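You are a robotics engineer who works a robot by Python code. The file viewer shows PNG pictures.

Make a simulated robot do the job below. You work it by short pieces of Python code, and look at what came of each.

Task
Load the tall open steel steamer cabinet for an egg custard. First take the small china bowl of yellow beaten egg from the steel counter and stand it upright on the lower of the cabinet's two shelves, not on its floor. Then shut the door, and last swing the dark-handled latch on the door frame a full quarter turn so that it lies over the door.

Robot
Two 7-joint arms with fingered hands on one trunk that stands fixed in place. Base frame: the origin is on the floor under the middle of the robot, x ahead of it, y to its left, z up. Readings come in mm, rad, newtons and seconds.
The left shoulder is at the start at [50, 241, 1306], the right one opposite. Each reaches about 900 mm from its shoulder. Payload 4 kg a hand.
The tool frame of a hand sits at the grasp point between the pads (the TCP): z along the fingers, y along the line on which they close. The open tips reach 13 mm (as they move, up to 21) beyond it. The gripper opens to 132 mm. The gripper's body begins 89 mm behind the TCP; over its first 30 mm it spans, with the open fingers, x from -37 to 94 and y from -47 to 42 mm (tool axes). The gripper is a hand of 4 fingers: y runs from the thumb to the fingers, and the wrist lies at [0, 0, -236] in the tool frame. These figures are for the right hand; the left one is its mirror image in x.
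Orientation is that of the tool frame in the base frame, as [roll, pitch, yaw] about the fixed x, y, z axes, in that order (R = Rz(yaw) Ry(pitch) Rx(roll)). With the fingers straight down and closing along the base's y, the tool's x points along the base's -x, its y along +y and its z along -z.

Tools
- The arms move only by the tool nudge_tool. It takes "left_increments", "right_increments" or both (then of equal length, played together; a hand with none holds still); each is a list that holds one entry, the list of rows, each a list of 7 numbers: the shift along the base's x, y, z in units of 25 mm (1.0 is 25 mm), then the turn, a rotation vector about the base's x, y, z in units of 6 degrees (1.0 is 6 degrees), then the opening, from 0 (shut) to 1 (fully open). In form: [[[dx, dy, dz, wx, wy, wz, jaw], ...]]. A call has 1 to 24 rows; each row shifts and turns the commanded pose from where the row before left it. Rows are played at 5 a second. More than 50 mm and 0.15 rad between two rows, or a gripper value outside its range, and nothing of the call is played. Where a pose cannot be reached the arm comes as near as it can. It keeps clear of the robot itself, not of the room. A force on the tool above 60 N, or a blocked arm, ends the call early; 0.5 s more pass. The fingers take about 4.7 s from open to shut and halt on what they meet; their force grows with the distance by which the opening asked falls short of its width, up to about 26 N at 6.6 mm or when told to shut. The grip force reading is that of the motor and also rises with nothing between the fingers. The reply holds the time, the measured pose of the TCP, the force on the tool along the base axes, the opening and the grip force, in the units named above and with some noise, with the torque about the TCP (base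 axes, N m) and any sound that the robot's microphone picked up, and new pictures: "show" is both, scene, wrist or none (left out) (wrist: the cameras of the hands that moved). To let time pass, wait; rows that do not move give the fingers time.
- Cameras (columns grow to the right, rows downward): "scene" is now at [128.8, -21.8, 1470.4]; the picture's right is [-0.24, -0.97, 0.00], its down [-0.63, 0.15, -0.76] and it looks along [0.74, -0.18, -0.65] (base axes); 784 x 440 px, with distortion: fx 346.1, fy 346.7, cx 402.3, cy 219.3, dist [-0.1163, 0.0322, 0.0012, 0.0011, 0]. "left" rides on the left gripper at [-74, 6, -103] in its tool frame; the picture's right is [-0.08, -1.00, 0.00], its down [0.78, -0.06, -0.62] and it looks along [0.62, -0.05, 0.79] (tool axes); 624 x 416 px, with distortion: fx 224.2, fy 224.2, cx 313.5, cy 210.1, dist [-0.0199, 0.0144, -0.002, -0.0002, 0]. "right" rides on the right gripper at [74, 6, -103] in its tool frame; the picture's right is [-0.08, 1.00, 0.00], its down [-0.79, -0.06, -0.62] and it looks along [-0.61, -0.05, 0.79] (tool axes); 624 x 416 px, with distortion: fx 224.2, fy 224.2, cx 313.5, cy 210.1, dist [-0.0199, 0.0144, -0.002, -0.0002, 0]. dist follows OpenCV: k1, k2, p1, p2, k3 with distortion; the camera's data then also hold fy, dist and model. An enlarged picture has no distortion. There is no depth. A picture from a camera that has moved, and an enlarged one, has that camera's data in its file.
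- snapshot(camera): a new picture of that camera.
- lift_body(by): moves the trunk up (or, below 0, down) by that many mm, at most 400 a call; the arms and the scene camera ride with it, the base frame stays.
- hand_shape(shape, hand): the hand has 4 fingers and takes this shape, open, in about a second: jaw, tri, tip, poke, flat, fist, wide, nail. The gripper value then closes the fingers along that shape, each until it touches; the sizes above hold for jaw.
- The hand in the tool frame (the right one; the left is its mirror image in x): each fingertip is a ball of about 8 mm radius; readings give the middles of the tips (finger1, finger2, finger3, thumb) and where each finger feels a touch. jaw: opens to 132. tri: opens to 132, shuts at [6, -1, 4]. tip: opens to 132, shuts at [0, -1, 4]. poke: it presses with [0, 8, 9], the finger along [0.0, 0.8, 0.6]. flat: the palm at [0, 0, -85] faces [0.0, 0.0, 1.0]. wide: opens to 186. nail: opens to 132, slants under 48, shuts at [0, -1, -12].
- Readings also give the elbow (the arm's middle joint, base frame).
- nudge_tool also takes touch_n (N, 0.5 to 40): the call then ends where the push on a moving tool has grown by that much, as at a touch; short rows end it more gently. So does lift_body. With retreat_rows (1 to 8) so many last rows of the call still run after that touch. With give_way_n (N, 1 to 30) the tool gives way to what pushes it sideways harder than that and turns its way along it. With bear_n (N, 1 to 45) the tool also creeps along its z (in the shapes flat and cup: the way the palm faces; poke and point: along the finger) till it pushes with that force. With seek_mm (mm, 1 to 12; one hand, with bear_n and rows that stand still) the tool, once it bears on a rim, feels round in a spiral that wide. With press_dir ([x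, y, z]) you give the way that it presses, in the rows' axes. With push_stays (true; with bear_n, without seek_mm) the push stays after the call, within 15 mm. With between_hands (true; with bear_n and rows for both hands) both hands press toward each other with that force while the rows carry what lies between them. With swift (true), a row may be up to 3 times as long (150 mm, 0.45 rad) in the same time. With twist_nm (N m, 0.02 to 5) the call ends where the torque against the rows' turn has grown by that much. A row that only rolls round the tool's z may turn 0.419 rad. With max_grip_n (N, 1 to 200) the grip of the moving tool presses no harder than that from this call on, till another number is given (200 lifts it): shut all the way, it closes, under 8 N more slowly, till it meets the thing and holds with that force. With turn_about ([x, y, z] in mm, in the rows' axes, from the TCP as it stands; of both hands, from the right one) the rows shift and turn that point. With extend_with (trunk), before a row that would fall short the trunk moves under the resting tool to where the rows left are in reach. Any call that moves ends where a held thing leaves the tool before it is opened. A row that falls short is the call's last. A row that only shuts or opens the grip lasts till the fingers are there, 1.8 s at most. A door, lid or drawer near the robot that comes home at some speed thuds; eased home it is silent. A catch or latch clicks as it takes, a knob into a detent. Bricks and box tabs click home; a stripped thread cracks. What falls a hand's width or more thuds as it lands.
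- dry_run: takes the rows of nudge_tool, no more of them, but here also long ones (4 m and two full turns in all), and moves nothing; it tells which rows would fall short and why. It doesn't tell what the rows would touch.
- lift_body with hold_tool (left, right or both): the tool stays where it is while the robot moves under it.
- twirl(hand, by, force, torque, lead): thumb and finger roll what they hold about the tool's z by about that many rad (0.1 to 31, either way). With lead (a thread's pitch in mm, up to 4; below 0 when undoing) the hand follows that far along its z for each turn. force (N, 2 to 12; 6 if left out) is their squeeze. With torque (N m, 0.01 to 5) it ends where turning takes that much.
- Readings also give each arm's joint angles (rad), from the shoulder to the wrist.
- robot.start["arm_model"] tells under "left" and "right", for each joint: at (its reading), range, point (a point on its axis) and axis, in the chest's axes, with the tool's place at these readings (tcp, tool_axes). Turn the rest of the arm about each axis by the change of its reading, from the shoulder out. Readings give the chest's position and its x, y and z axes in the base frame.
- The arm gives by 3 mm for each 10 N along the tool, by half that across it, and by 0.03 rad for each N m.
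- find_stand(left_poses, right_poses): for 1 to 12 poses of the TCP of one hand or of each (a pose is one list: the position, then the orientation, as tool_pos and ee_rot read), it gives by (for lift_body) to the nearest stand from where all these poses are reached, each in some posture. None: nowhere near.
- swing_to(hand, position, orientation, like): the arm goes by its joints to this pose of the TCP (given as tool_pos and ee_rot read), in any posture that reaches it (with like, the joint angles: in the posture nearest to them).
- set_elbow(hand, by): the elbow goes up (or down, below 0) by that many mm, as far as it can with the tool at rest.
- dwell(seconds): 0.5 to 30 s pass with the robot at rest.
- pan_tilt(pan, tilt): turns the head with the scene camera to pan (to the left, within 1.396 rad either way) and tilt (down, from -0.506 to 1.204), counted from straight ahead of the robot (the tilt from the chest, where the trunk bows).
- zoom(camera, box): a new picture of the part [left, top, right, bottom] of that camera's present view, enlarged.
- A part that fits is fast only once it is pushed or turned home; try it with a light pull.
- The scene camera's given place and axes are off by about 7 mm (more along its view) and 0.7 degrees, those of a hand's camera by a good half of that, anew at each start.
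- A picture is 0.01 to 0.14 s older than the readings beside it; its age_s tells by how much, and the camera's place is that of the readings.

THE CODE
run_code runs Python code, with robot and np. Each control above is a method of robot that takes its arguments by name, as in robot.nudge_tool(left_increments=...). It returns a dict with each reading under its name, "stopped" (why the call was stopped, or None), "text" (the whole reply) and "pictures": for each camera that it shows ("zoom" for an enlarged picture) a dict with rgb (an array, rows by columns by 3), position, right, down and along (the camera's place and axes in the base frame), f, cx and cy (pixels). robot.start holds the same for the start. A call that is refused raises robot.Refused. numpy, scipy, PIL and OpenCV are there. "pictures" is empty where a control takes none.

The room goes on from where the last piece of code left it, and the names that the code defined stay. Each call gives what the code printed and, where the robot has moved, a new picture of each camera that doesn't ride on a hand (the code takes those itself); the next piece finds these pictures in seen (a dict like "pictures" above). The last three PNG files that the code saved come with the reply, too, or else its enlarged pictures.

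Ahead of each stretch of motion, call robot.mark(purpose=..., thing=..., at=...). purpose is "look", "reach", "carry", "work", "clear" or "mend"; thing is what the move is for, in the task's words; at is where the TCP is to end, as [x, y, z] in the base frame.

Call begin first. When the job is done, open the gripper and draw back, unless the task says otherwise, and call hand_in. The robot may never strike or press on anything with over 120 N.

Request:
begin()

```text
The code runs in /workdir/runs/start0.
clock: 0.0
left_tool_pos: [318.3, 18.9, 1497.2]
left_ee_rot: [-3.14, 0.002, -3.14]
left_force: [0.7, 0.3, 0.0]
left_ft_torque: [-0.04, -0.05, -0.03]
left_width: 131.9
left_grasp_force: 0.0
left_shape: jaw
left_fingertips: [[-22.9, 73.4, 4.5], [-0.3, 74.1, 5.9], [23.2, 74.1, 5.1], [-0.1, -75.7, 4.2]]
left_joint angles: [2.951, 0.129, 0.995, 1.363, -0.234, -1.773, 2.506]
left_elbow: [130.3, 259.7, 1642.0]
right_tool_pos: [371.3, -378.9, 1496.2]
right_ee_rot: [3.141, 0.0, -3.139]
right_force: [0.8, -0.1, -0.2]
right_ft_torque: [-0.01, -0.02, -0.02]
right_width: 132.0
right_grasp_force: 0.0
right_shape: jaw
right_fingertips: [[23.8, 73.9, 5.0], [0.2, 74.3, 5.1], [-23.5, 73.9, 4.8], [0.4, -75.3, 3.9]]
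right_joint angles: [2.96, -0.206, -0.773, 1.358, 0.281, -1.787, -2.265]
right_elbow: [133.8, -192.5, 1638.3]
trunk travel left (down, up): [-317.0, 34.0]
chest position: [29.9, 0.3, 1306.6]
chest axes: [[1.0, 0.0004, -0.001], [-0.0004, 1.0, 0.0], [0.001, 0.0, 1.0]]
head pan, tilt: [-0.243, 0.702]
at 0 s; pictures: scene
```

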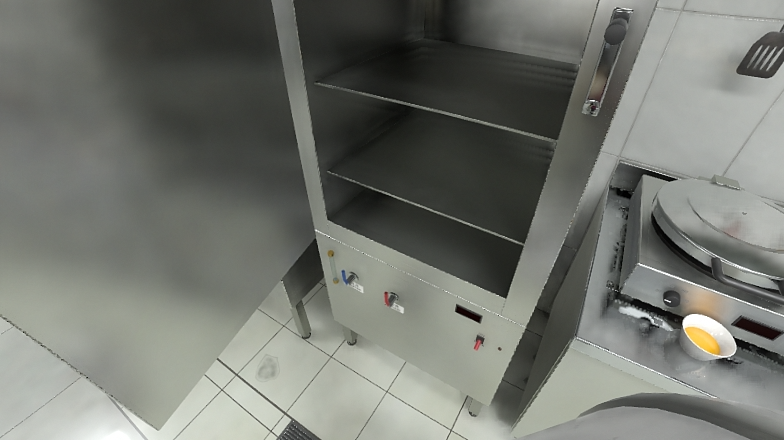

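```python
import json
from PIL import Image
for k,v in robot.start.items():
    if k not in ('pictures','text'): print(k, v)
p=robot.start['pictures']['scene']
print({k:v for k,v in p.items() if k!='rgb'})
def save(p,name,s=1):
    im=Image.fromarray(p['rgb'])
    if s!=1: im=im.resize((int(im.width*s),int(im.height*s)),Image.LANCZOS)
    im.save(name)
save(p,'s0.png',2)
l=robot.snapshot(camera='left'); r=robot.snapshot(camera='right')
save(l['pictures']['left'],'l0.png',1.5); save(r['pictures']['right'],'r0.png',1.5)
print(l['text'])
```

```text
stopped None
clock 0.0
left_tool_pos [318.3, 18.9, 1497.2]
left_ee_rot [-3.14, 0.002, -3.14]
left_force [0.7, 0.3, 0.0]
left_ft_torque [-0.04, -0.05, -0.03]
left_width 131.9
left_grasp_force 0.0
left_shape jaw
left_fingertips [[-22.9, 73.4, 4.5], [-0.3, 74.1, 5.9], [23.2, 74.1, 5.1], [-0.1, -75.7, 4.2]]
left_joint angles [2.951, 0.129, 0.995, 1.363, -0.234, -1.773, 2.506]
left_elbow [130.3, 259.7, 1642.0]
right_tool_pos [371.3, -378.9, 1496.2]
right_ee_rot [3.141, 0.0, -3.139]
right_force [0.8, -0.1, -0.2]
right_ft_torque [-0.01, -0.02, -0.02]
right_width 132.0
right_grasp_force 0.0
right_shape jaw
right_fingertips [[23.8, 73.9, 5.0], [0.2, 74.3, 5.1], [-23.5, 73.9, 4.8], [0.4, -75.3, 3.9]]
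right_joint angles [2.96, -0.206, -0.773, 1.358, 0.281, -1.787, -2.265]
right_elbow [133.8, -192.5, 1638.3]
trunk travel left (down, up) [-317.0, 34.0]
chest position [29.9, 0.3, 1306.6]
chest axes [[1.0, 0.0004, -0.001], [-0.0004, 1.0, 0.0], [0.001, 0.0, 1.0]]
head pan, tilt [-0.243, 0.702]
arm_model {'left': {'at': [2.95205, 0.12881, 0.99536, 1.36328, -0.23475, -1.77378, 2.50664], 'range': [[-1.15192, 2.96706], [-0.40143, 2.56563], [-2.56563, 2.56563], [0.03491, 2.51327], [-2.86234, 2.86234], [-2.00713, 2.00713], [-3.00197, 3.00197]], 'point': [[20.0, 170.2, 0.0], [20.0, 241.2, 0.0], [39.2, 254.4, 100.3], [101.0, 259.9, 334.4], [162.0, 189.1, 384.0], [287.3, 19.4, 427.9], [287.4, 19.3, 372.9]], 'axis': [[0.0, -1.0, 0.0], [-0.9821, 0.0, 0.1884], [-0.1868, -0.1284, -0.974], [0.8108, 0.5397, -0.2267], [-0.5814, 0.7877, -0.2039], [-0.8045, -0.594, -0.001], [-0.0022, 0.0012, 1.0]], 'slides': [False, False, False, False, False, False, False], 'tcp': [287.8, 19.1, 191.6], 'tool_axes': [[-1.0, -0.0011, -0.0022], [-0.0011, 1.0, -0.0012], [0.0022, -0.0012, -1.0]]}, 'right': {'at': [2.96008, -0.20647, -0.77318, 1.35734, 0.28082, -1.78739, -2.26544], 'range': [[-1.15192, 2.96706], [-0.40143, 2.56563], [-2.56563, 2.56563], [0.03491, 2.51327], [-2.86234, 2.86234], [-2.00713, 2.00713], [-3.00197, 3.00197]], 'point': [[20.0, -170.2, 0.0], [20.0, -241.2, 0.0], [38.2, -220.1, 99.1], [102.9, -191.6, 330.7], [179.5, -244.5, 381.1], [341.2, -379.0, 427.5], [341.2, -379.0, 372.5]], 'axis': [[0.0, -1.0, 0.0], [0.9836, 0.0, -0.1806], [0.1768, 0.2051, 0.9627], [0.6605, 0.7004, -0.2705], [0.7506, -0.6246, 0.2154], [-0.6396, -0.7687, -0.0001], [0.0005, -0.0002, -1.0]], 'slides': [False, False, False, False, False, False, False], 'tcp': [341.3, -379.1, 191.2], 'tool_axes': [[-1.0, -0.0006, -0.0005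], [-0.0006, 1.0, -0.0002], [0.0005, -0.0002, -1.0]]}}
{'position': array([ 128.8,  -21.8, 1470.4]), 'right': array([-0.2398, -0.9708,  0.    ]), 'down': array([-0.627 ,  0.1549, -0.7634]), 'along': array([ 0.7412, -0.1831, -0.6459]), 'f': 346.1, 'cx': 402.3, 'cy': 219.3, 'fy': 346.7, 'dist': array([-0.1163,  0.0322,  0.0012,  0.0011,  0.    ]), 'model': 'radial', 'age_s': 0.016}
taken
at 0 s; pictures: s0.png, l0.png, r0.png
```

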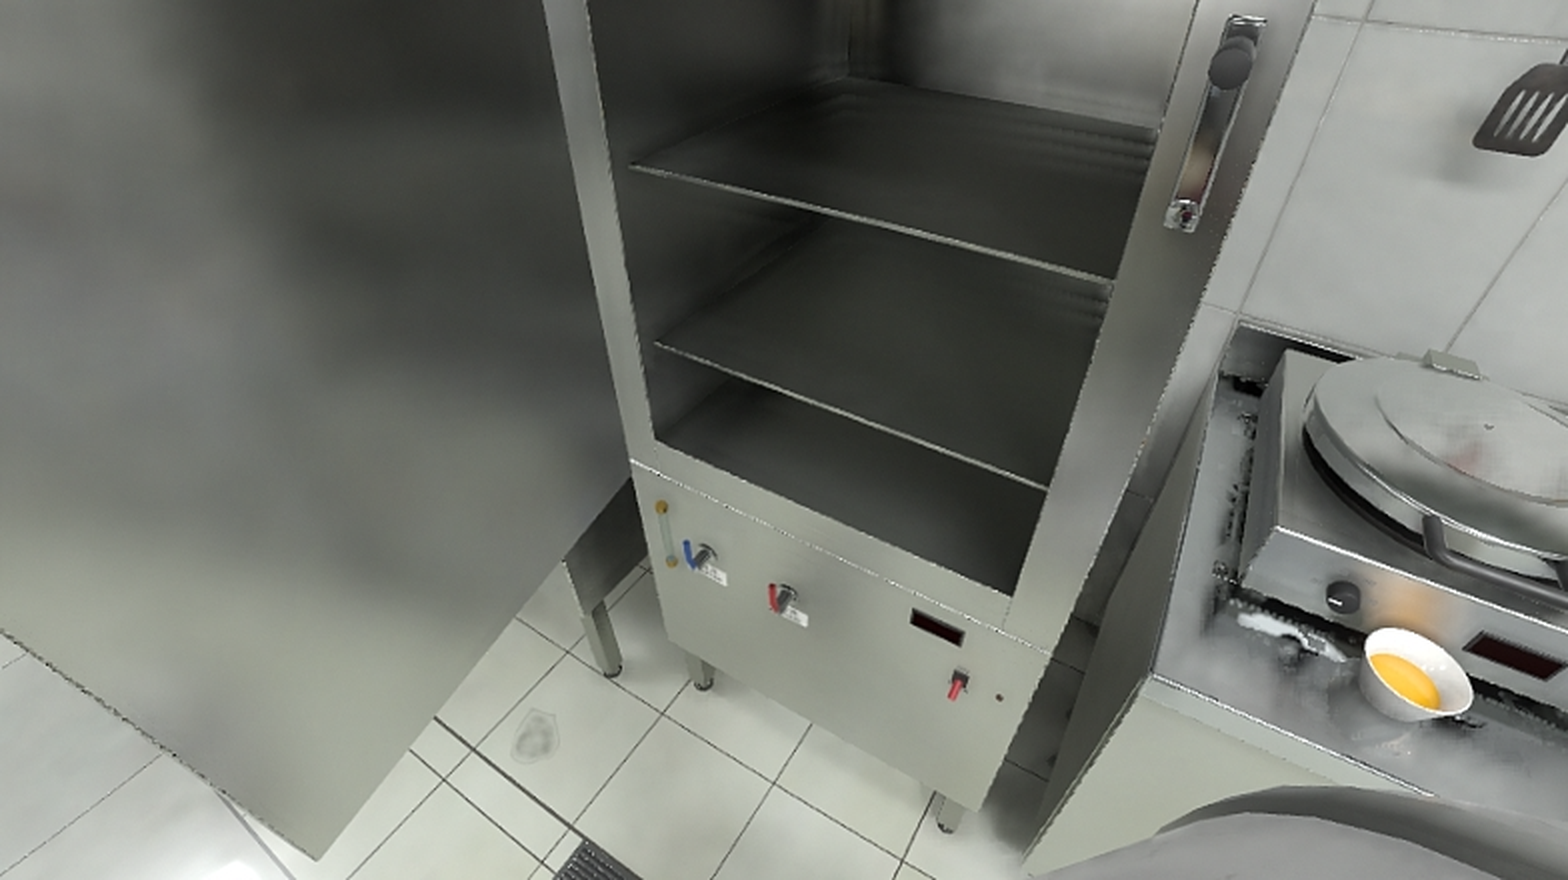

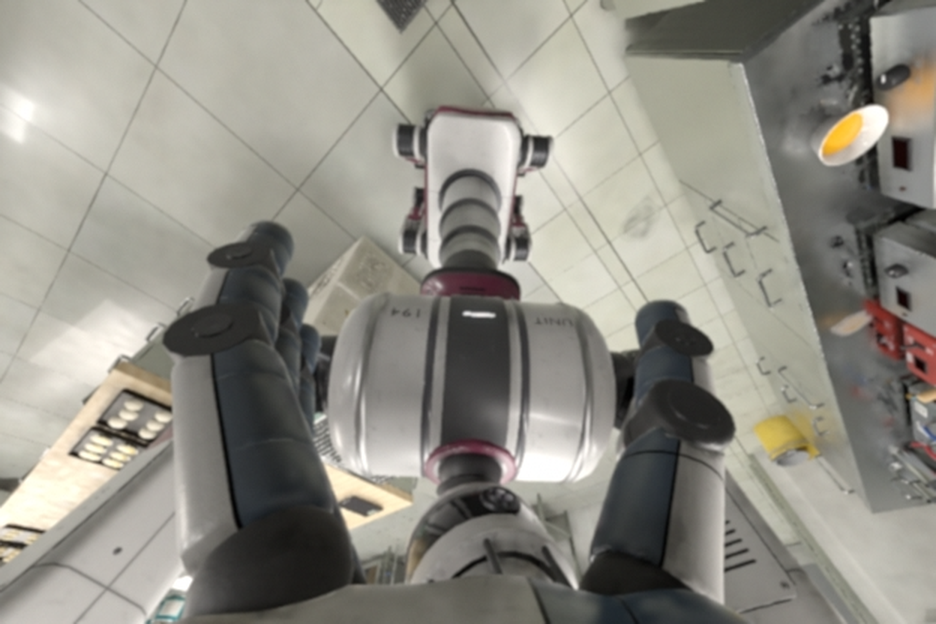

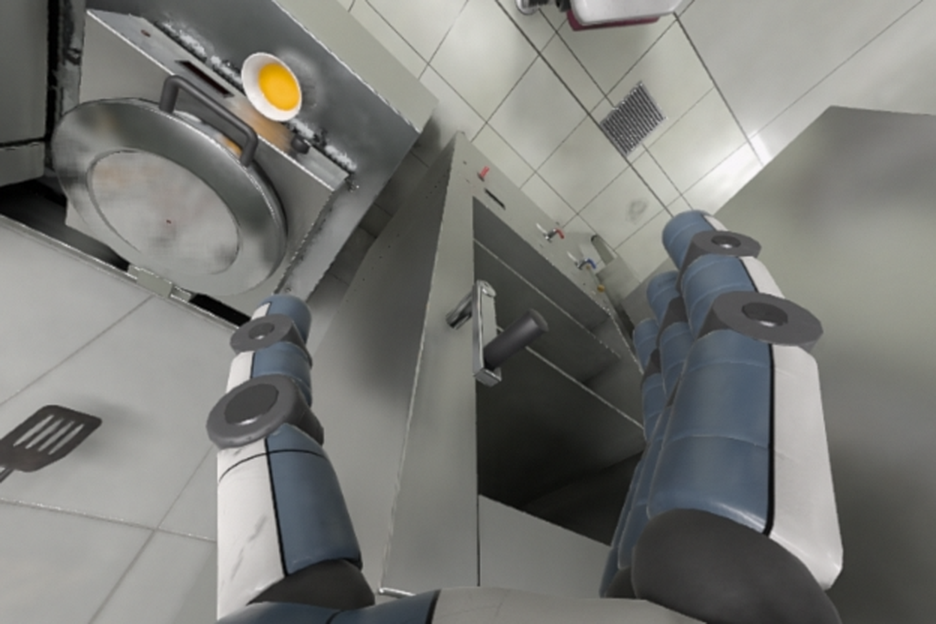

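```python
import cv2
from scipy.spatial.transform import Rotation as Rot
np.set_printoptions(precision=3,suppress=True,linewidth=150)
S0=robot.start['pictures']['scene']; L0=l['pictures']['left']; R0=r['pictures']['right']
def KD(p):
    K=np.array([[p['f'],0,p['cx']],[0,p.get('fy',p['f']),p['cy']],[0,0,1.]])
    D=np.array(p['dist'],float) if p.get('dist') is not None else np.zeros(5)
    return K,D
def ray(p,u,v):
    K,D=KD(p)
    x=cv2.undistortPointsIter(np.array([[[u,v]]],float),K,D,None,None,(cv2.TERM_CRITERIA_COUNT|cv2.TERM_CRITERIA_EPS,100,1e-9))[0,0]
    d=x[0]*np.array(p['right'])+x[1]*np.array(p['down'])+np.array(p['along'])
    return np.array(p['position'],float),d/np.linalg.norm(d)
def proj(p,X):
    K,D=KD(p); X=np.atleast_2d(X).astype(float)-np.array(p['position'])
    M=np.array([p['right'],p['down'],p['along']])
    c=X@M.T
    return cv2.projectPoints(c,np.zeros(3),np.zeros(3),K,D)[0][:,0]
def tri(*obs):
    A=np.zeros((3,3));b=np.zeros(3);rs=[]
    for p,u,v in obs:
        o,d=ray(p,u,v);P=np.eye(3)-np.outer(d,d);A+=P;b+=P@o;rs.append((o,P))
    X=np.linalg.solve(A,b)
    return X,[round(float(np.linalg.norm(P@(X-o))),1) for o,P in rs]
def onz(p,u,v,z):
    o,d=ray(p,u,v);return o+d*(z-o[2])/d[2]
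def onplane(p,u,v,P0,n):
    o,d=ray(p,u,v);return o+d*np.dot(np.array(P0)-o,n)/np.dot(d,n)
def zoom(cam,box,name=None):
    z=robot.zoom(camera=cam,box=box)['pictures']['zoom']
    if name: save(z,name)
    return z
for p in (L0,R0): print({k:v for k,v in p.items() if k!='rgb'})
Zb=zoom('scene',[650,290,770,380],'zb.png')
Zbr=zoom('right',[130,15,240,105],'zbr.png')
Zbl=zoom('left',[520,50,620,130],'zbl.png')
for p in (Zb,Zbr,Zbl): print(p['rgb'].shape,{k:v for k,v in p.items() if k!='rgb'})
```

```text
{'position': array([ 392.3,   25.8, 1599.4]), 'right': array([ 0.08 , -0.997,  0.001]), 'down': array([-0.785, -0.062,  0.616]), 'along': array([-0.614, -0.05 , -0.788]), 'f': 224.2, 'cx': 313.5, 'cy': 210.1, 'fy': 224.2, 'dist': array([-0.02 ,  0.014, -0.002, -0.   ,  0.   ]), 'model': 'radial', 'age_s': 0.039}
{'position': array([ 297.5, -371.6, 1600.3]), 'right': array([ 0.077,  0.997, -0.001]), 'down': array([ 0.786, -0.06 ,  0.615]), 'along': array([ 0.613, -0.048, -0.789]), 'f': 224.2, 'cx': 313.5, 'cy': 210.1, 'fy': 224.2, 'dist': array([-0.02 ,  0.014, -0.002, -0.   ,  0.   ]), 'model': 'radial', 'age_s': 0.027}
(443, 784, 3) {'position': array([ 128.8,  -21.8, 1470.4]), 'right': array([-0.24 , -0.971,  0.   ]), 'down': array([-0.627,  0.155, -0.763]), 'along': array([ 0.741, -0.183, -0.646]), 'f': 1490.7, 'cx': -1052.4, 'cy': -321.6, 'age_s': 0.016}
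(414, 624, 3) {'position': array([ 297.5, -371.6, 1600.3]), 'right': array([ 0.077,  0.997, -0.001]), 'down': array([ 0.786, -0.06 ,  0.615]), 'along': array([ 0.613, -0.048, -0.789]), 'f': 1030.0, 'cx': 904.1, 'cy': 896.7, 'age_s': 0.027}
(414, 624, 3) {'position': array([ 392.3,   25.8, 1599.4]), 'right': array([ 0.08 , -0.997,  0.001]), 'down': array([-0.785, -0.062,  0.616]), 'along': array([-0.614, -0.05 , -0.788]), 'f': 1142.4, 'cx': -981.7, 'cy': 811.1, 'age_s': 0.039}
at 0 s; pictures: zb.png, zbr.png, zbl.png
```

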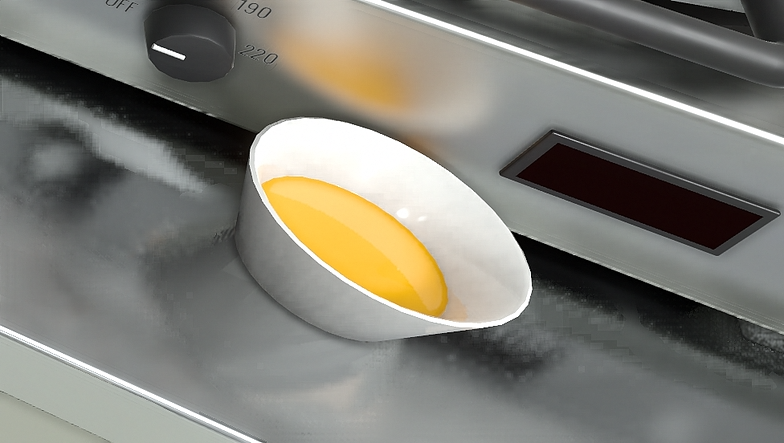

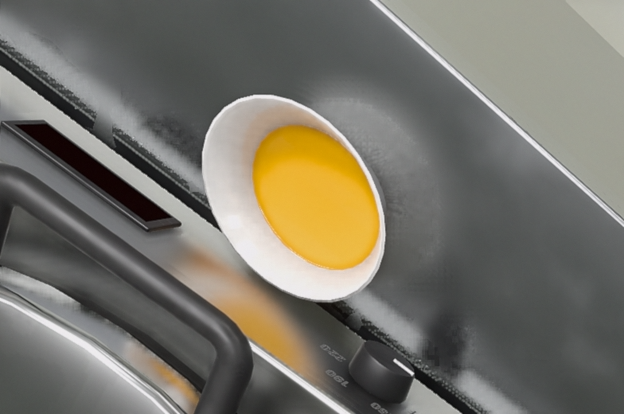

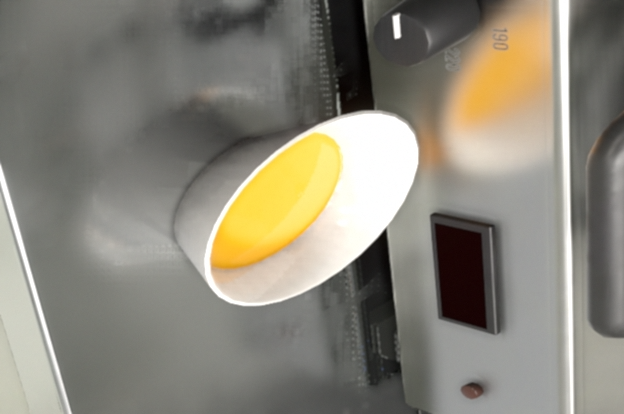

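```python
from scipy.optimize import least_squares
rimS=[(250,155),(258,134),(279,120),(303,117),(340,121),(400,142),(460,179),(505,224),(528,265),(532,290),(524,310),(500,324),(465,329),(430,321),(380,301),(320,263),(275,217),(255,180)]
rimR=[(203,165),(208,132),(224,107),(245,96),(270,95),(310,109),(345,138),(372,178),(385,225),(381,263),(364,287),(335,301),(300,297),(262,278),(228,243),(208,202)]
rimL=[(205,270),(212,235),(240,189),(283,145),(330,120),(370,111),(400,117),(417,138),(417,168),(400,208),(360,256),(310,290),(260,305),(228,302),(211,287)]
def res(x):
    out=[]
    for p,pts in ((Zb,rimS),(Zbr,rimR),(Zbl,rimL)):
        for u,v in pts:
            out.append(np.linalg.norm(onz(p,u,v,x[2])[:2]-x[:2])-x[3])
    return out
s=least_squares(res,[300,-600,900,50]);print(s.x,np.std(s.fun))
for p,pts in ((Zb,rimS),(Zbr,rimR),(Zbl,rimL)):
    P=np.array([onz(p,u,v,s.x[2]) for u,v in pts])
    q=least_squares(lambda x:np.linalg.norm(P[:,:2]-x[:2],axis=1)-x[2],s.x[[0,1,3]]);print(q.x,np.std(q.fun))
# display corners
print(tri((Zb,499,174),(Zbr,181,225),(Zbl,430,214)))
print(tri((Zb,551,129),(Zbr,147,231),(Zbl,494,224)))
print(tri((Zb,719,256),(Zbr,44,120),(Zbl,438,319)))
print(tri((Zb,779,213),(Zbr,1,121),(Zbl,499,334)))
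Zl=zoom('scene',[555,0,665,125],'a.png')
Zlr=zoom('right',[280,170,390,270],'b.png')
Zc=zoom('right',[260,60,450,250],'c.png')
```

```text
[ 319.586 -744.549  848.283   51.896] 2.8747401980987806
[ 320.301 -740.424   51.367] 0.4346048496288356
[ 321.519 -745.013   52.271] 0.3575595604275818
[ 316.13  -749.014   52.008] 0.42005121689634844
(array([ 324.748, -819.631,  846.154]), [3.7, 2.4, 4.1])
(array([ 325.501, -820.167,  881.611]), [3.6, 1.6, 3.6])
(array([ 269.389, -873.431,  846.502]), [3.7, 1.8, 3.9])
(array([ 269.898, -874.381,  881.383]), [4.4, 1.2, 4.1])
at 0 s; pictures: a.png, b.png, c.png
```

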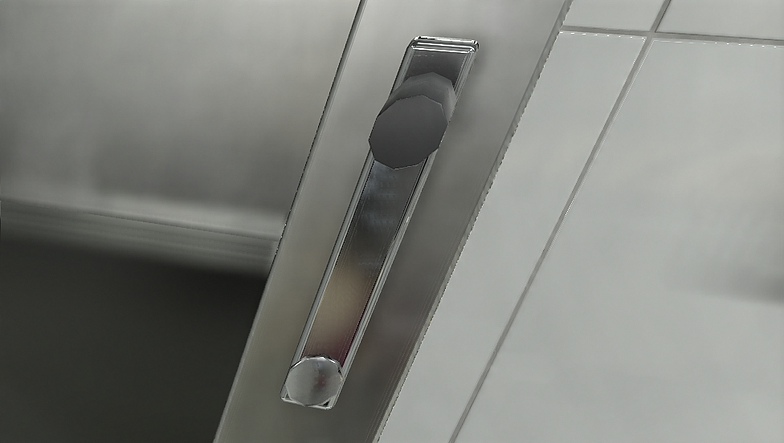

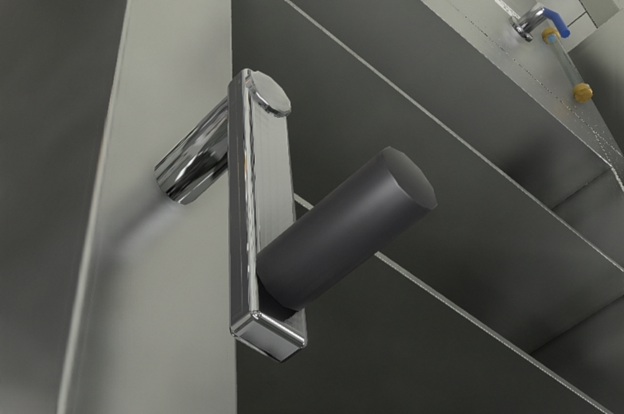

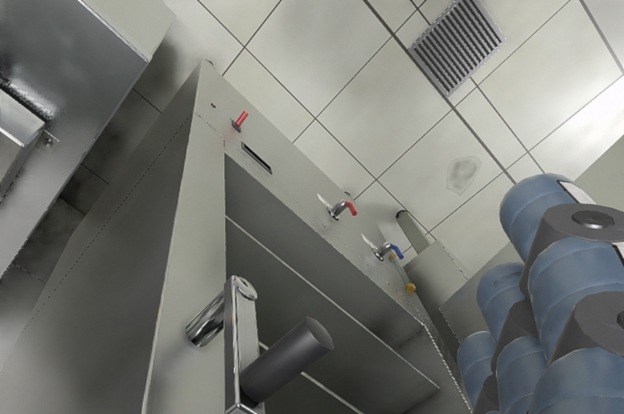

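```python
print('knob end',tri((Zl,408,132),(Zlr,412,178)))
print('pivot cap',tri((Zl,314,381),(Zlr,271,93)))
Z1=zoom('scene',[280,60,420,300],'a.png')
Z2=zoom('scene',[440,120,600,360],'b.png')
Z3=zoom('right',[290,100,440,250],'c.png')
print(Z1['rgb'].shape)
```

```text
knob end (array([ 456.208, -334.358, 1401.236]), [4.0, 4.0])
pivot cap (array([ 492.914, -370.025, 1300.761]), [3.3, 3.3])
(443, 784, 3)
at 0 s; pictures: a.png, b.png, c.png
```

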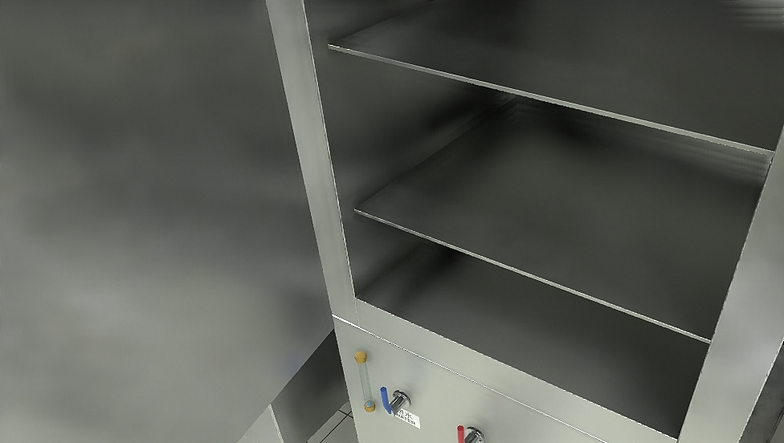

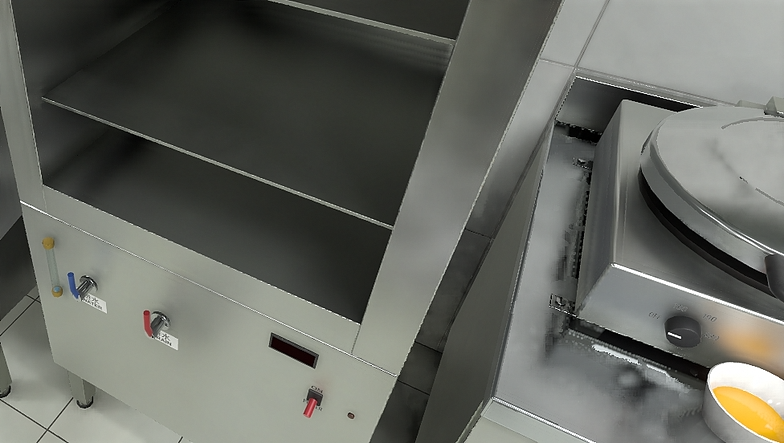

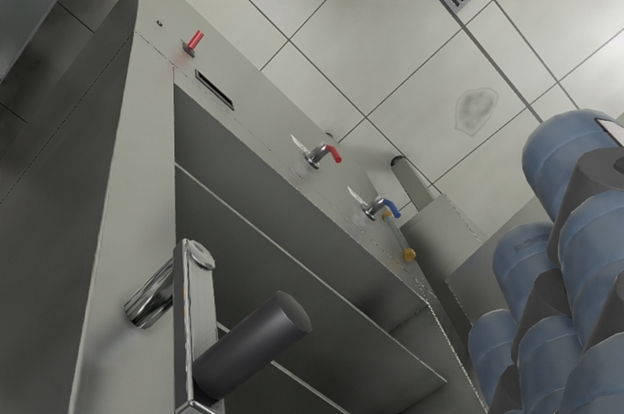

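```python
pts=dict(
open_BR=tri((Z2,360,324),(Z3,174,82)),
open_BL=tri((Z1,356,297),(Z3,428,304)),
shelf1_L=tri((Z1,355,210),(Z3,446,381)),
seam_R=tri((Z2,398,376),(Z3,135,32)),
lamp=tri((Z2,351,415),(Z3,159,23)),
brass=tri((Z1,361,357),(Z3,409,255)),
red_tip=tri((Z2,146,313),(Z3,339,160)),
blue_tip=tri((Z1,383,389),(Z3,398,215)),
disp1=tri((Z2,319,354),(Z3,196,76)),
disp2=tri((Z2,271,332),(Z3,234,110)),
)
for k,v in pts.items(): print(k,v)
print('floor drain corner',tri((S0,584/2,838/2),(Zc,448,97)), onz(S0,292,419,0), onz(Zc,448,97,0))
print('stain',tri((S0,535/2,735/2),(Zc,464,175)))
print('counter corner',tri((S0,1152/2,675/2),(Zc,147,62),(L0,744/1.5,65/1.5)))
print('door low corner',tri((S0,317/2,860/2),(R0,831/1.5,106/1.5)))
```

```text
open_BR (array([ 562.882, -386.955,  789.564]), [0.8, 0.8])
open_BL (array([956.805,   6.638, 795.406]), [0.8, 0.8])
shelf1_L (array([976.664, -14.885, 952.308]), [1.1, 1.1])
seam_R (array([ 515.598, -436.106,  717.421]), [0.9, 0.9])
lamp (array([ 541.114, -406.897,  578.257]), [0.5, 0.5])
brass (array([952.15 ,  16.764, 657.432]), [0.4, 0.4])
red_tip (array([ 757.239, -126.342,  650.209]), [0.7, 0.7])
blue_tip (array([869.197, -13.786, 652.849]), [0.1, 0.1])
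disp1 (array([ 589.865, -355.848,  690.83 ]), [0.0, 0.0])
disp2 (array([ 645.289, -301.222,  688.912]), [0.0, 0.0])
floor drain corner (array([709.283, 286.943,  12.264]), [3.0, 3.0]) [716.914 291.404   0.   ] [709.893 289.918   0.   ]
stain (array([959.119, 391.376,   8.361]), [1.5, 1.5])
counter corner (array([ 416.886, -489.452,  804.835]), [5.4, 3.9, 5.9])
door low corner (array([451.392, 401.015, 743.222]), [0.7, 0.7])
at 0 s; pictures: none, as the robot has not moved
```

```python
O=np.array([563.,-387,0]); U=np.array([1,1,0])/2**.5; N=np.array([-1,1,0])/2**.5; Zv=np.array([0,0,1.])
def C(X): X=np.array(X,float)-O; return np.stack([X@U,X@N,X@Zv],-1)
def B(a,b,z): return O+a*U+b*N+z*Zv
for k,v in pts.items(): print(k,C(v[0]))
for nm,(p,u,v) in dict(upL=(Z1,329,45),upR=(Z1,773,151),loL=(Z1,355,209),loR=(Z1,710,340)).items():
    print(nm,C(onplane(p,u,v,B(0,-29,0),N)))
print('lo in R cam',C(onplane(Z3,176,164,B(0,-29,0),N)),C(onplane(Z3,446,381,B(0,-29,0),N)))
print('up in R cam',C(onplane(Z3,218,324,B(0,-29,0),N)),C(onplane(Z3,340,413,B(0,-29,0),N)))
print('bowl',C([319.6,-744.5,848]))
Zg=zoom('scene',[640,215,784,375],'a.png')
Zgr=zoom('right',[80,10,260,130],'b.png')
Zgl=zoom('left',[480,10,624,150],'c.png')
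```

```text
open_BR [ -0.052   0.115 789.564]
open_BL [556.806  -0.118 795.406]
shelf1_L [555.63  -29.379 952.308]
seam_R [-68.242  -1.205 717.421]
lamp [-29.545   1.406 578.257]
brass [560.675  10.334 657.432]
red_tip [321.66   46.966 650.209]
blue_tip [480.416  47.388 652.849]
disp1 [ 41.024   3.032 690.83 ]
disp2 [118.842   2.467 688.912]
upL [ 552.37   -29.    1202.077]
upR [  -1.534  -29.    1198.54 ]
loL [554.118 -29.    953.762]
loR [  0.553 -29.    949.62 ]
lo in R cam [ 27.627 -29.    950.728] [555.248 -29.    954.136]
up in R cam [  72.211  -29.    1199.532] [ 228.951  -29.    1207.602]
bowl [-424.9    -80.681  848.   ]
at 0 s; pictures: a.png, b.png, c.png
```

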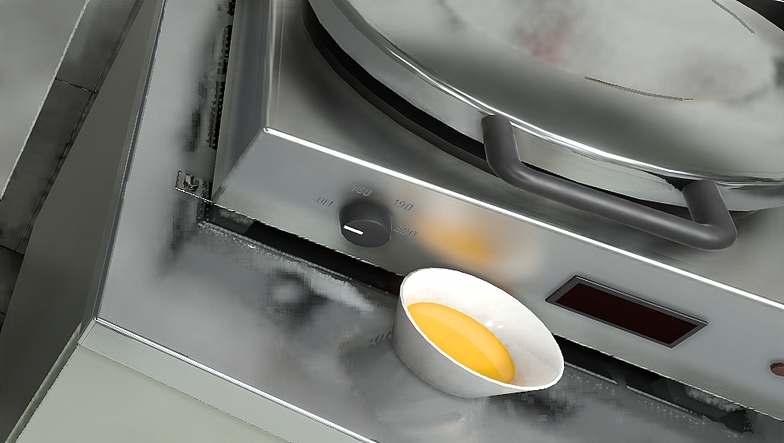

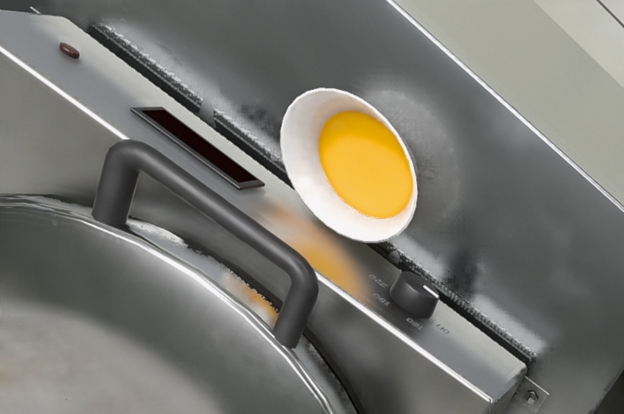

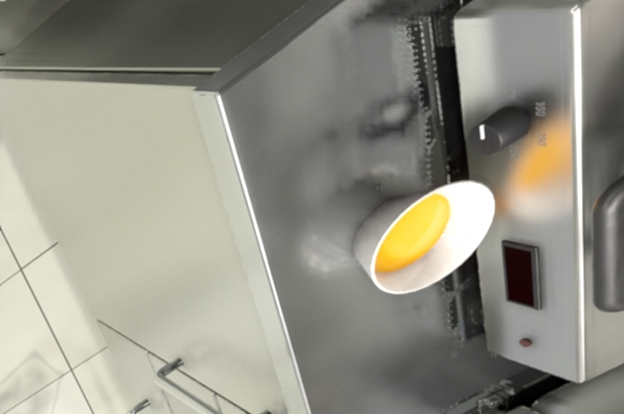

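```python
def T(*o):
    X,e=tri(*o); return C(X),e
print('knob mark',T((Zg,353,230),(Zgr,430,291),(Zgl,482,131)))
print('handle L corner',T((Zg,508,172),(Zgr,304,272),(Zgl,607,207)))
print('handle R corner',T((Zg,718,235),(Zgr,126,155),(Zgl,607,300)))
print('griddle top L corner',T((Zg,266,130),(Zgr,494,402),(Zgl,576,9)))
print('counter corner',T((Zg,95,319),(Zgl,218,93)))
print('lamp',T((Zg,780,369),(Zgr,69,50),(Zgl,525,342)))
print('bolt',T((Zg,193,181),(Zgr,531,397)))
# bowl foot
footS=[(236,235),(240,260),(256,283),(285,310),(320,331),(350,340),(372,341)]
footL=[(175,228),(180,205),(195,180),(215,157),(240,140),(178,243)]
for p,pp,c in ((Zb,footS,[320.3,-740.4]),(Zbl,footL,[316.1,-749.0])):
    q=least_squares(lambda x:[np.linalg.norm(onz(p,u,v,x[0])[:2]-c)-x[1] for u,v in pp],[800,35]);print(q.x,q.fun)
eggR=[(253,170),(262,140),(292,125),(330,136),(362,168),(379,215),(370,252),(335,269),(295,256),(265,217)]
q=least_squares(lambda x:[np.linalg.norm(onz(Zbr,u,v,x[0])[:2]-[321.5,-745.0])-x[1] for u,v in eggR],[820,35]);print('egg',q.x,q.fun)
d=robot.dry_run(right_increments=[[[0,-4,-4,0,0,0,1]]]);print(d)
```

```text
knob mark (array([-333.54 , -115.947,  865.47 ]), [2.9, 2.1, 3.3])
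handle L corner (array([-384.141, -112.444,  976.49 ]), [6.6, 4.8, 7.5])
handle R corner (array([-504.069, -127.949,  963.055]), [2.3, 2.8, 4.4])
griddle top L corner (array([-244.929, -138.144,  920.35 ]), [3.3, 4.4, 4.0])
counter corner (array([-173.365,   34.863,  805.806]), [2.7, 2.7])
lamp (array([-603.594, -137.907,  862.488]), [4.5, 1.4, 3.8])
bolt (array([-227.47 , -171.711,  801.324]), [0.6, 0.6])
[795.549  32.29 ] [ 0.124  0.352 -0.213 -0.165  0.241 -0.08  -0.259]
[798.069  34.705] [-1.101 -0.808 -0.416  1.348  1.782 -0.804]
egg [819.475  37.686] [-0.412  0.136 -0.028  0.055 -0.007  0.062 -0.239 -0.158  1.264 -0.674]
{'stopped': None, 'text': 'every row is in reach\nright fingertips at the last pose, as now bent (base frame): [[349.0, -405.0, 1392.0], [372.0, -405.0, 1392.0], [395.0, -405.0, 1392.0], [372.0, -554.0, 1393.0]]', 'every row is in reach': '', 'right fingertips at the last pose, as now bent (base frame)': [[349.0, -405.0, 1392.0], [372.0, -405.0, 1392.0], [395.0, -405.0, 1392.0], [372.0, -554.0, 1393.0]], 'pictures': {}}
at 0 s; pictures: scene
```

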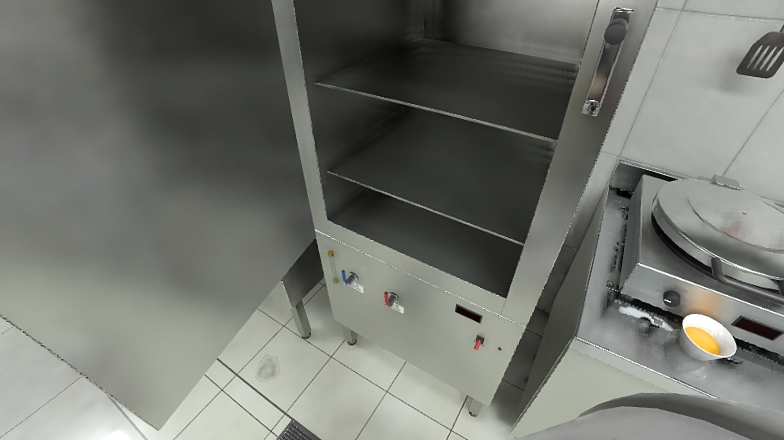

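```python
def Rm(rpy): return Rot.from_euler('xyz',rpy).as_matrix()
st=robot.start
def totool(X,rd,h='right'): return (np.array(X)-np.array(rd[h+'_tool_pos']))@Rm(rd[h+'_ee_rot'])
Rr=Rm(st['right_ee_rot']);Pr=np.array(st['right_tool_pos'])
for nm,u,v,x in [('f tip',690,238,23.5),('f dist',726,243,34),('f mid',765,316,35),('f base',735,590,36),('t tip',283,318,0),('t dist',262,333,12),('t mid',252,405,13),('t base',300,610,14)]:
    print(nm,totool(onplane(R0,u/1.5,v/1.5,Pr+Rr[:,0]*x,Rr[:,0]),st))
AM=st['arm_model']
def fk(h,q,chest=None):
    m=AM[h];R=np.eye(3);t=np.zeros(3);P=[]
    for i in range(7):
        p=np.array(m['point'][i]);ax=np.array(m['axis'][i]);ax/=np.linalg.norm(ax)
        P.append(R@p+t)
        Ri=Rot.from_rotvec(ax*(q[i]-m['at'][i])).as_matrix()
        t=R@(p-Ri@p)+t;R=R@Ri
    c=np.array(chest if chest is not None else st['chest position'])
    return R@np.array(m['tcp'])+t+c,R@np.array(m['tool_axes']).T,np.array(P)+c
def ik(h,P,R,q0,w=1.0,chest=None):
    lo,hi=np.array(AM[h]['range']).T
    def f(q):
        p,r,_=fk(h,q,chest)
        return np.r_[p-P,300*Rot.from_matrix(r@R.T).as_rotvec(),w*(q-q0)]
    s=least_squares(f,np.clip(q0,lo+1e-3,hi-1e-3),bounds=(lo,hi))
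    return s.x,np.linalg.norm(s.fun[:6])
def ori(head,pitch,roll=0):
    # fingers toward heading (deg), pitched down; roll 0: tool x points down/back
    h=np.radians(head);p=np.radians(pitch);d=np.array([np.cos(h),np.sin(h),0])
    z=d*np.cos(p)-Zv*np.sin(p);x=-d*np.sin(p)-Zv*np.cos(p)
    return np.c_[x,np.cross(z,x),z]@Rot.from_rotvec([0,0,np.radians(roll)]).as_matrix()
q=np.array(st['right_joint angles']);Rg=ori(-33,47)
from scipy.spatial.transform import Slerp
sl=Slerp([0,1],Rot.from_matrix([Rr,Rg]))
Pp=B(-425,-81,828)-Rg[:,2]*110
for s_ in np.linspace(0,1,9)[1:]:
    q,e=ik('right',Pr+(Pp-Pr)*s_,sl(s_).as_matrix(),q);J=fk('right',q)[2];print(q,round(e,1),C(J[3]),C(J[5]))
for P in [B(-425,-81,828),B(-420,0,900),B(-250,100,980),B(-50,110,1000),B(150,80,1000),B(170,-115,985)]:
    q,e=ik('right',P,Rg,q);J=fk('right',q)[2];print(q,round(e,1),C(J[3]),C(J[5]))
Zf=zoom('right',[380,120,580,330],'a.png');Zt=zoom('right',[110,180,260,330],'b.png')
```

```text
f tip [23.5   71.904 -7.444]
f dist [ 34.     64.832 -31.446]
f mid [ 35.     54.494 -59.584]
f base [ 36.     27.211 -96.013]
t tip [  0.    -70.346  -3.829]
t dist [ 12.    -61.121 -27.175]
t mid [ 13.    -48.862 -55.23 ]
t base [ 14.    -21.323 -92.641]
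[ 2.967 -0.267 -0.886  1.688  0.355 -1.471 -2.391] 0.0 [-156.615  459.314 1635.327] [-178.755  142.655 1657.97 ]
[ 2.967 -0.236 -0.937  1.939  0.417 -1.153 -2.487] 0.0 [-165.298  451.815 1637.681] [-226.142  144.574 1581.318]
[ 2.967 -0.115 -0.965  2.125  0.494 -0.818 -2.601] 0.0 [-194.87   422.115 1642.13 ] [-271.914  146.672 1502.59 ]
[ 2.967  0.094 -0.996  2.243  0.663 -0.485 -2.831] 0.0 [-247.117  372.056 1637.799] [-315.979  148.664 1421.858]
[ 2.967  0.375 -0.99   2.218  0.788 -0.225 -3.002] 21.2 [-315.414  310.755 1608.974] [-347.17   130.528 1348.614]
[ 2.967  0.674 -0.977  2.092  0.724 -0.037 -3.002] 51.3 [-381.894  257.941 1552.316] [-375.07   101.092 1275.497]
[ 2.967  0.953 -1.19   2.081 -0.79   0.488 -1.648] 0.0 [-439.357  227.273 1477.77 ] [-437.234  151.215 1168.766]
[ 2.953  1.222 -1.235  1.861 -0.833  0.618 -1.637] 0.0 [-475.547  212.174 1393.384] [-474.03   150.016 1081.283]
[ 2.967  1.549 -0.996  1.455 -0.757  0.353 -1.862] 0.0 [-493.167  213.796 1285.888] [-458.446   76.638 1000.834]
[ 2.967  1.248 -1.208  1.904 -0.728  0.635 -1.767] 0.0 [-478.396  212.008 1385.391] [-453.437  157.631 1072.831]
[ 2.792  1.112 -0.747  2.513 -0.106  1.059 -2.248] 2.8 [-436.418  194.916 1424.259] [-284.109  255.171 1151.411]
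[ 2.178  0.521  0.213  2.399  0.559  1.159 -1.978] 0.0 [-189.605  162.614 1453.872] [ -83.455  267.627 1172.836]
[ 2.     0.217  0.526  1.794  1.045  0.997 -2.328] 0.0 [ -75.838  199.068 1423.391] [ 116.537  237.636 1172.829]
[ 1.749  0.327  0.56   1.073  1.277  0.7   -2.991] 0.0 [ -93.507  166.07  1339.842] [ 136.521   42.653 1157.818]
at 0 s; pictures: a.png, b.png
```

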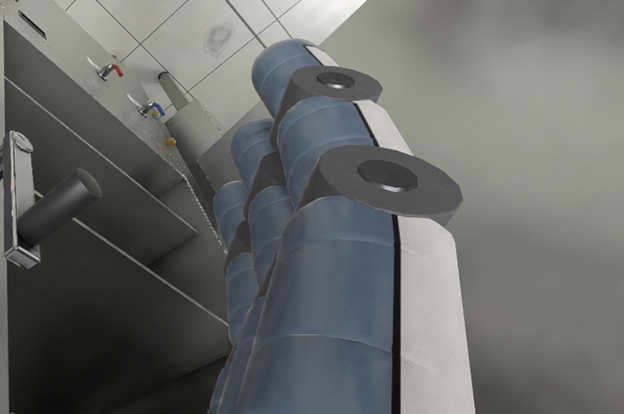

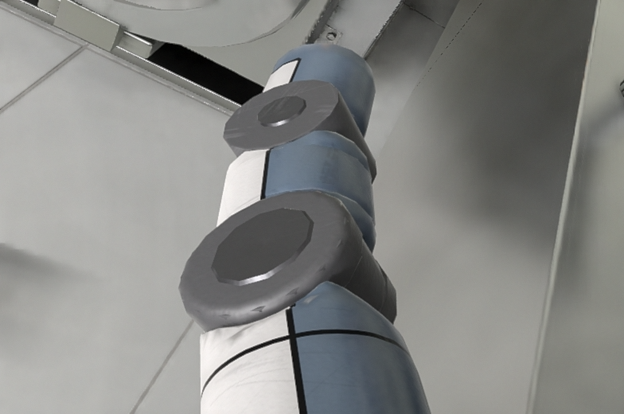

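```python
rng=np.random.default_rng(0)
def sols(h,P,R,n=40,chest=None):
    lo,hi=np.array(AM[h]['range']).T;out=[]
    for i in range(n):
        q,e=ik(h,P,R,rng.uniform(lo,hi),w=0.05,chest=chest)
        if e<1:
            J=fk(h,q,chest)[2];out.append((q,J,np.min(np.minimum(q-lo,hi-q))))
    return out
def show(h,P,R,chest=None,k=7,base=False):
    o=sorted(sols(h,P,R,chest=chest),key=lambda s:s[1][3][2])
    f=(lambda x:x) if base else C
    for i in np.unique(np.linspace(0,len(o)-1,k).astype(int)) if o else []:
        q,J,m=o[i];print('  ',np.round(q,2),'el',f(J[3]).round(),'wr',f(J[5]).round(),round(m,2))
for roll,th in((0,47),(180,42)):
    for nm,P,hd in(('bowl',B(-425,-85,832),-32),('shelf',B(180,-125,985),-32),('shelf',B(180,-125,985),-45)):
        print(roll,nm,hd);show('right',P,ori(hd,th,roll))
```

```text
0 bowl -32
   [ 0.35  0.22 -1.65  1.44  0.3   1.27  0.53] el [-253.  312.  998.] wr [-461.   72. 1005.] 0.62
   [2.36 2.18 0.44 1.44 0.86 0.39 1.97] el [-542.  341. 1154.] wr [-461.   72. 1005.] 0.38
   [ 2.14  1.9   0.28  1.44 -2.86 -0.2  -0.21] el [-542.  286. 1226.] wr [-461.   72. 1005.] 0.0
   [ 1.39  1.61  0.65  1.44 -0.75  0.3  -1.94] el [-502.  223. 1282.] wr [-461.   72. 1005.] 0.95
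   [ 0.69  1.6   1.31  1.44 -0.79  0.32 -1.87] el [-497.  218. 1285.] wr [-461.   72. 1005.] 0.97
   [ 0.04  1.6   1.95  1.44 -0.81  0.33 -1.83] el [-494.  215. 1287.] wr [-461.   72. 1005.] 0.62
   [ 1.94  1.33 -0.25  1.44 -0.9   0.52 -1.43] el [-440.  173. 1306.] wr [-461.   72. 1005.] 1.03
0 shelf -32
   [ 0.93 -0.23 -2.57  0.98 -0.78  1.02  1.84] el [ -12.  308. 1126.] wr [ 144.   32. 1158.] 0.0
   [ 1.15 -0.4  -1.97  0.98  1.97 -0.78 -1.5 ] el [  31.  329. 1183.] wr [ 144.   32. 1158.] 0.0
   [ 1.67 -0.28 -0.71  0.98  0.65 -0.25 -1.21] el [  32.  283. 1318.] wr [ 144.   32. 1158.] 0.12
   [ 1.75 -0.17 -0.42  0.98 -0.26 -0.22 -0.55] el [  12.  257. 1340.] wr [ 144.   32. 1158.] 0.24
   [ 1.75 -0.16 -0.42  0.98  2.86  0.22  2.6 ] el [  12.  257. 1341.] wr [ 144.   32. 1158.] 0.0
   [ 1.79 -0.06 -0.2   0.98  2.26  0.28  3.  ] el [  -8.  235. 1350.] wr [ 144.   32. 1158.] 0.0
   [ 1.79  0.1   0.12  0.98 -1.39 -0.44  0.07] el [ -41.  204. 1352.] wr [ 144.   32. 1158.] 0.5
0 shelf -45
   [ 1.02  0.2   2.57  0.79 -0.06  1.29  2.66] el [ -83.  215. 1150.] wr [ 180.   36. 1158.] 0.0
   [ 1.08 -0.29 -2.33  0.79 -1.22  0.96  2.18] el [  11.  306. 1166.] wr [ 180.   36. 1158.] 0.11
   [ 1.34  0.37  1.54  0.79 -2.42 -1.17 -0.1 ] el [ -99.  171. 1231.] wr [ 180.   36. 1158.] 0.45
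   [ 1.51 -0.35 -1.06  0.79  0.66 -0.52 -0.77] el [  39.  297. 1273.] wr [ 180.   36. 1158.] 0.06
   [ 1.61  0.25  0.73  0.79 -1.78 -0.9   0.08] el [ -66.  181. 1298.] wr [ 180.   36. 1158.] 0.65
   [ 1.67 -0.2  -0.49  0.79  2.86  0.48  2.83] el [  18.  263. 1312.] wr [ 180.   36. 1158.] 0.0
   [ 1.7   0.07  0.2   0.79 -1.27 -0.68  0.06] el [ -28.  211. 1323.] wr [ 180.   36. 1158.] 0.47
180 bowl -32
   [ 0.1   0.23 -1.84  1.45 -2.57 -1.1   0.7 ] el [-305.  361.  982.] wr [-465.   86.  990.] 0.29
   [ 0.49  0.2  -1.45  1.45 -2.86 -1.27  0.3 ] el [-221.  289. 1014.] wr [-465.   86.  990.] 0.0
   [ 1.08  0.45 -0.87  1.45 -0.25  1.28  2.76] el [-200.  167. 1147.] wr [-465.   86.  990.] 0.25
   [ 1.53  0.93 -0.42  1.45 -0.68  0.98  2.13] el [-321.  129. 1271.] wr [-465.   86.  990.] 0.87
   [ 1.07  1.57  0.88  1.45  2.26 -0.46 -1.76] el [-495.  216. 1279.] wr [-465.   86.  990.] 0.6
   [ 2.97  1.57 -1.03  1.45  2.26 -0.46 -1.76] el [-494.  215. 1279.] wr [-465.   86.  990.] 0.0
   [ 1.78  1.28 -0.19  1.45  2.28 -0.7  -1.39] el [-425.  164. 1296.] wr [-465.   86.  990.] 0.58
180 shelf -32
   [ 0.88 -0.26 -2.57  1.04 -0.81  0.93 -1.29] el [ -13.  323. 1113.] wr [ 140.   46. 1143.] 0.0
   [ 1.05  0.46  2.1   1.04 -2.86 -1.16  2.76] el [-151.  173. 1162.] wr [ 140.   46. 1143.] 0.0
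   [ 1.3   0.52  1.57  1.04 -2.57 -1.06  3.  ] el [-149.  151. 1222.] wr [ 140.   46. 1143.] 0.0
   [1.55 0.46 1.01 1.04 0.87 0.89 0.09] el [-125.  150. 1285.] wr [ 140.   46. 1143.] 0.86
   [ 1.6  -0.38 -0.9   1.04 -2.03  0.19 -1.5 ] el [  47.  308. 1297.] wr [ 140.   46. 1143.] 0.02
   [ 1.72 -0.24 -0.52  1.04  2.6   0.12 -0.17] el [  26.  275. 1332.] wr [ 140.   46. 1143.] 0.16
   [ 1.79 -0.07 -0.19  1.04 -1.4  -0.28 -2.76] el [  -4.  239. 1351.] wr [ 140.   46. 1143.] 0.24
180 shelf -45
   [ 0.97  0.21  2.54  0.85 -0.14  1.28 -0.42] el [ -90.  219. 1137.] wr [ 180.   51. 1143.] 0.03
   [ 1.27  0.38  1.66  0.85  0.51  1.21 -0.06] el [-106.  173. 1211.] wr [ 180.   51. 1143.] 0.78
   [1.38 0.37 1.39 0.85 0.71 1.15 0.04] el [-100.  169. 1238.] wr [ 180.   51. 1143.] 0.78
   [1.58 0.28 0.82 0.85 1.12 0.96 0.2 ] el [ -73.  177. 1289.] wr [ 180.   51. 1143.] 0.68
   [1.64 0.21 0.59 0.85 1.31 0.87 0.25] el [ -57.  187. 1305.] wr [ 180.   51. 1143.] 0.61
   [ 1.69 -0.18 -0.36  0.85  2.4   0.46  0.06] el [  17.  261. 1318.] wr [ 180.   51. 1143.] 0.22
   [ 1.71  0.03  0.14  0.85 -1.4  -0.66 -2.88] el [ -20.  219. 1324.] wr [ 180.   51. 1143.] 0.12
at 0 s; pictures: none, as the robot has not moved
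```

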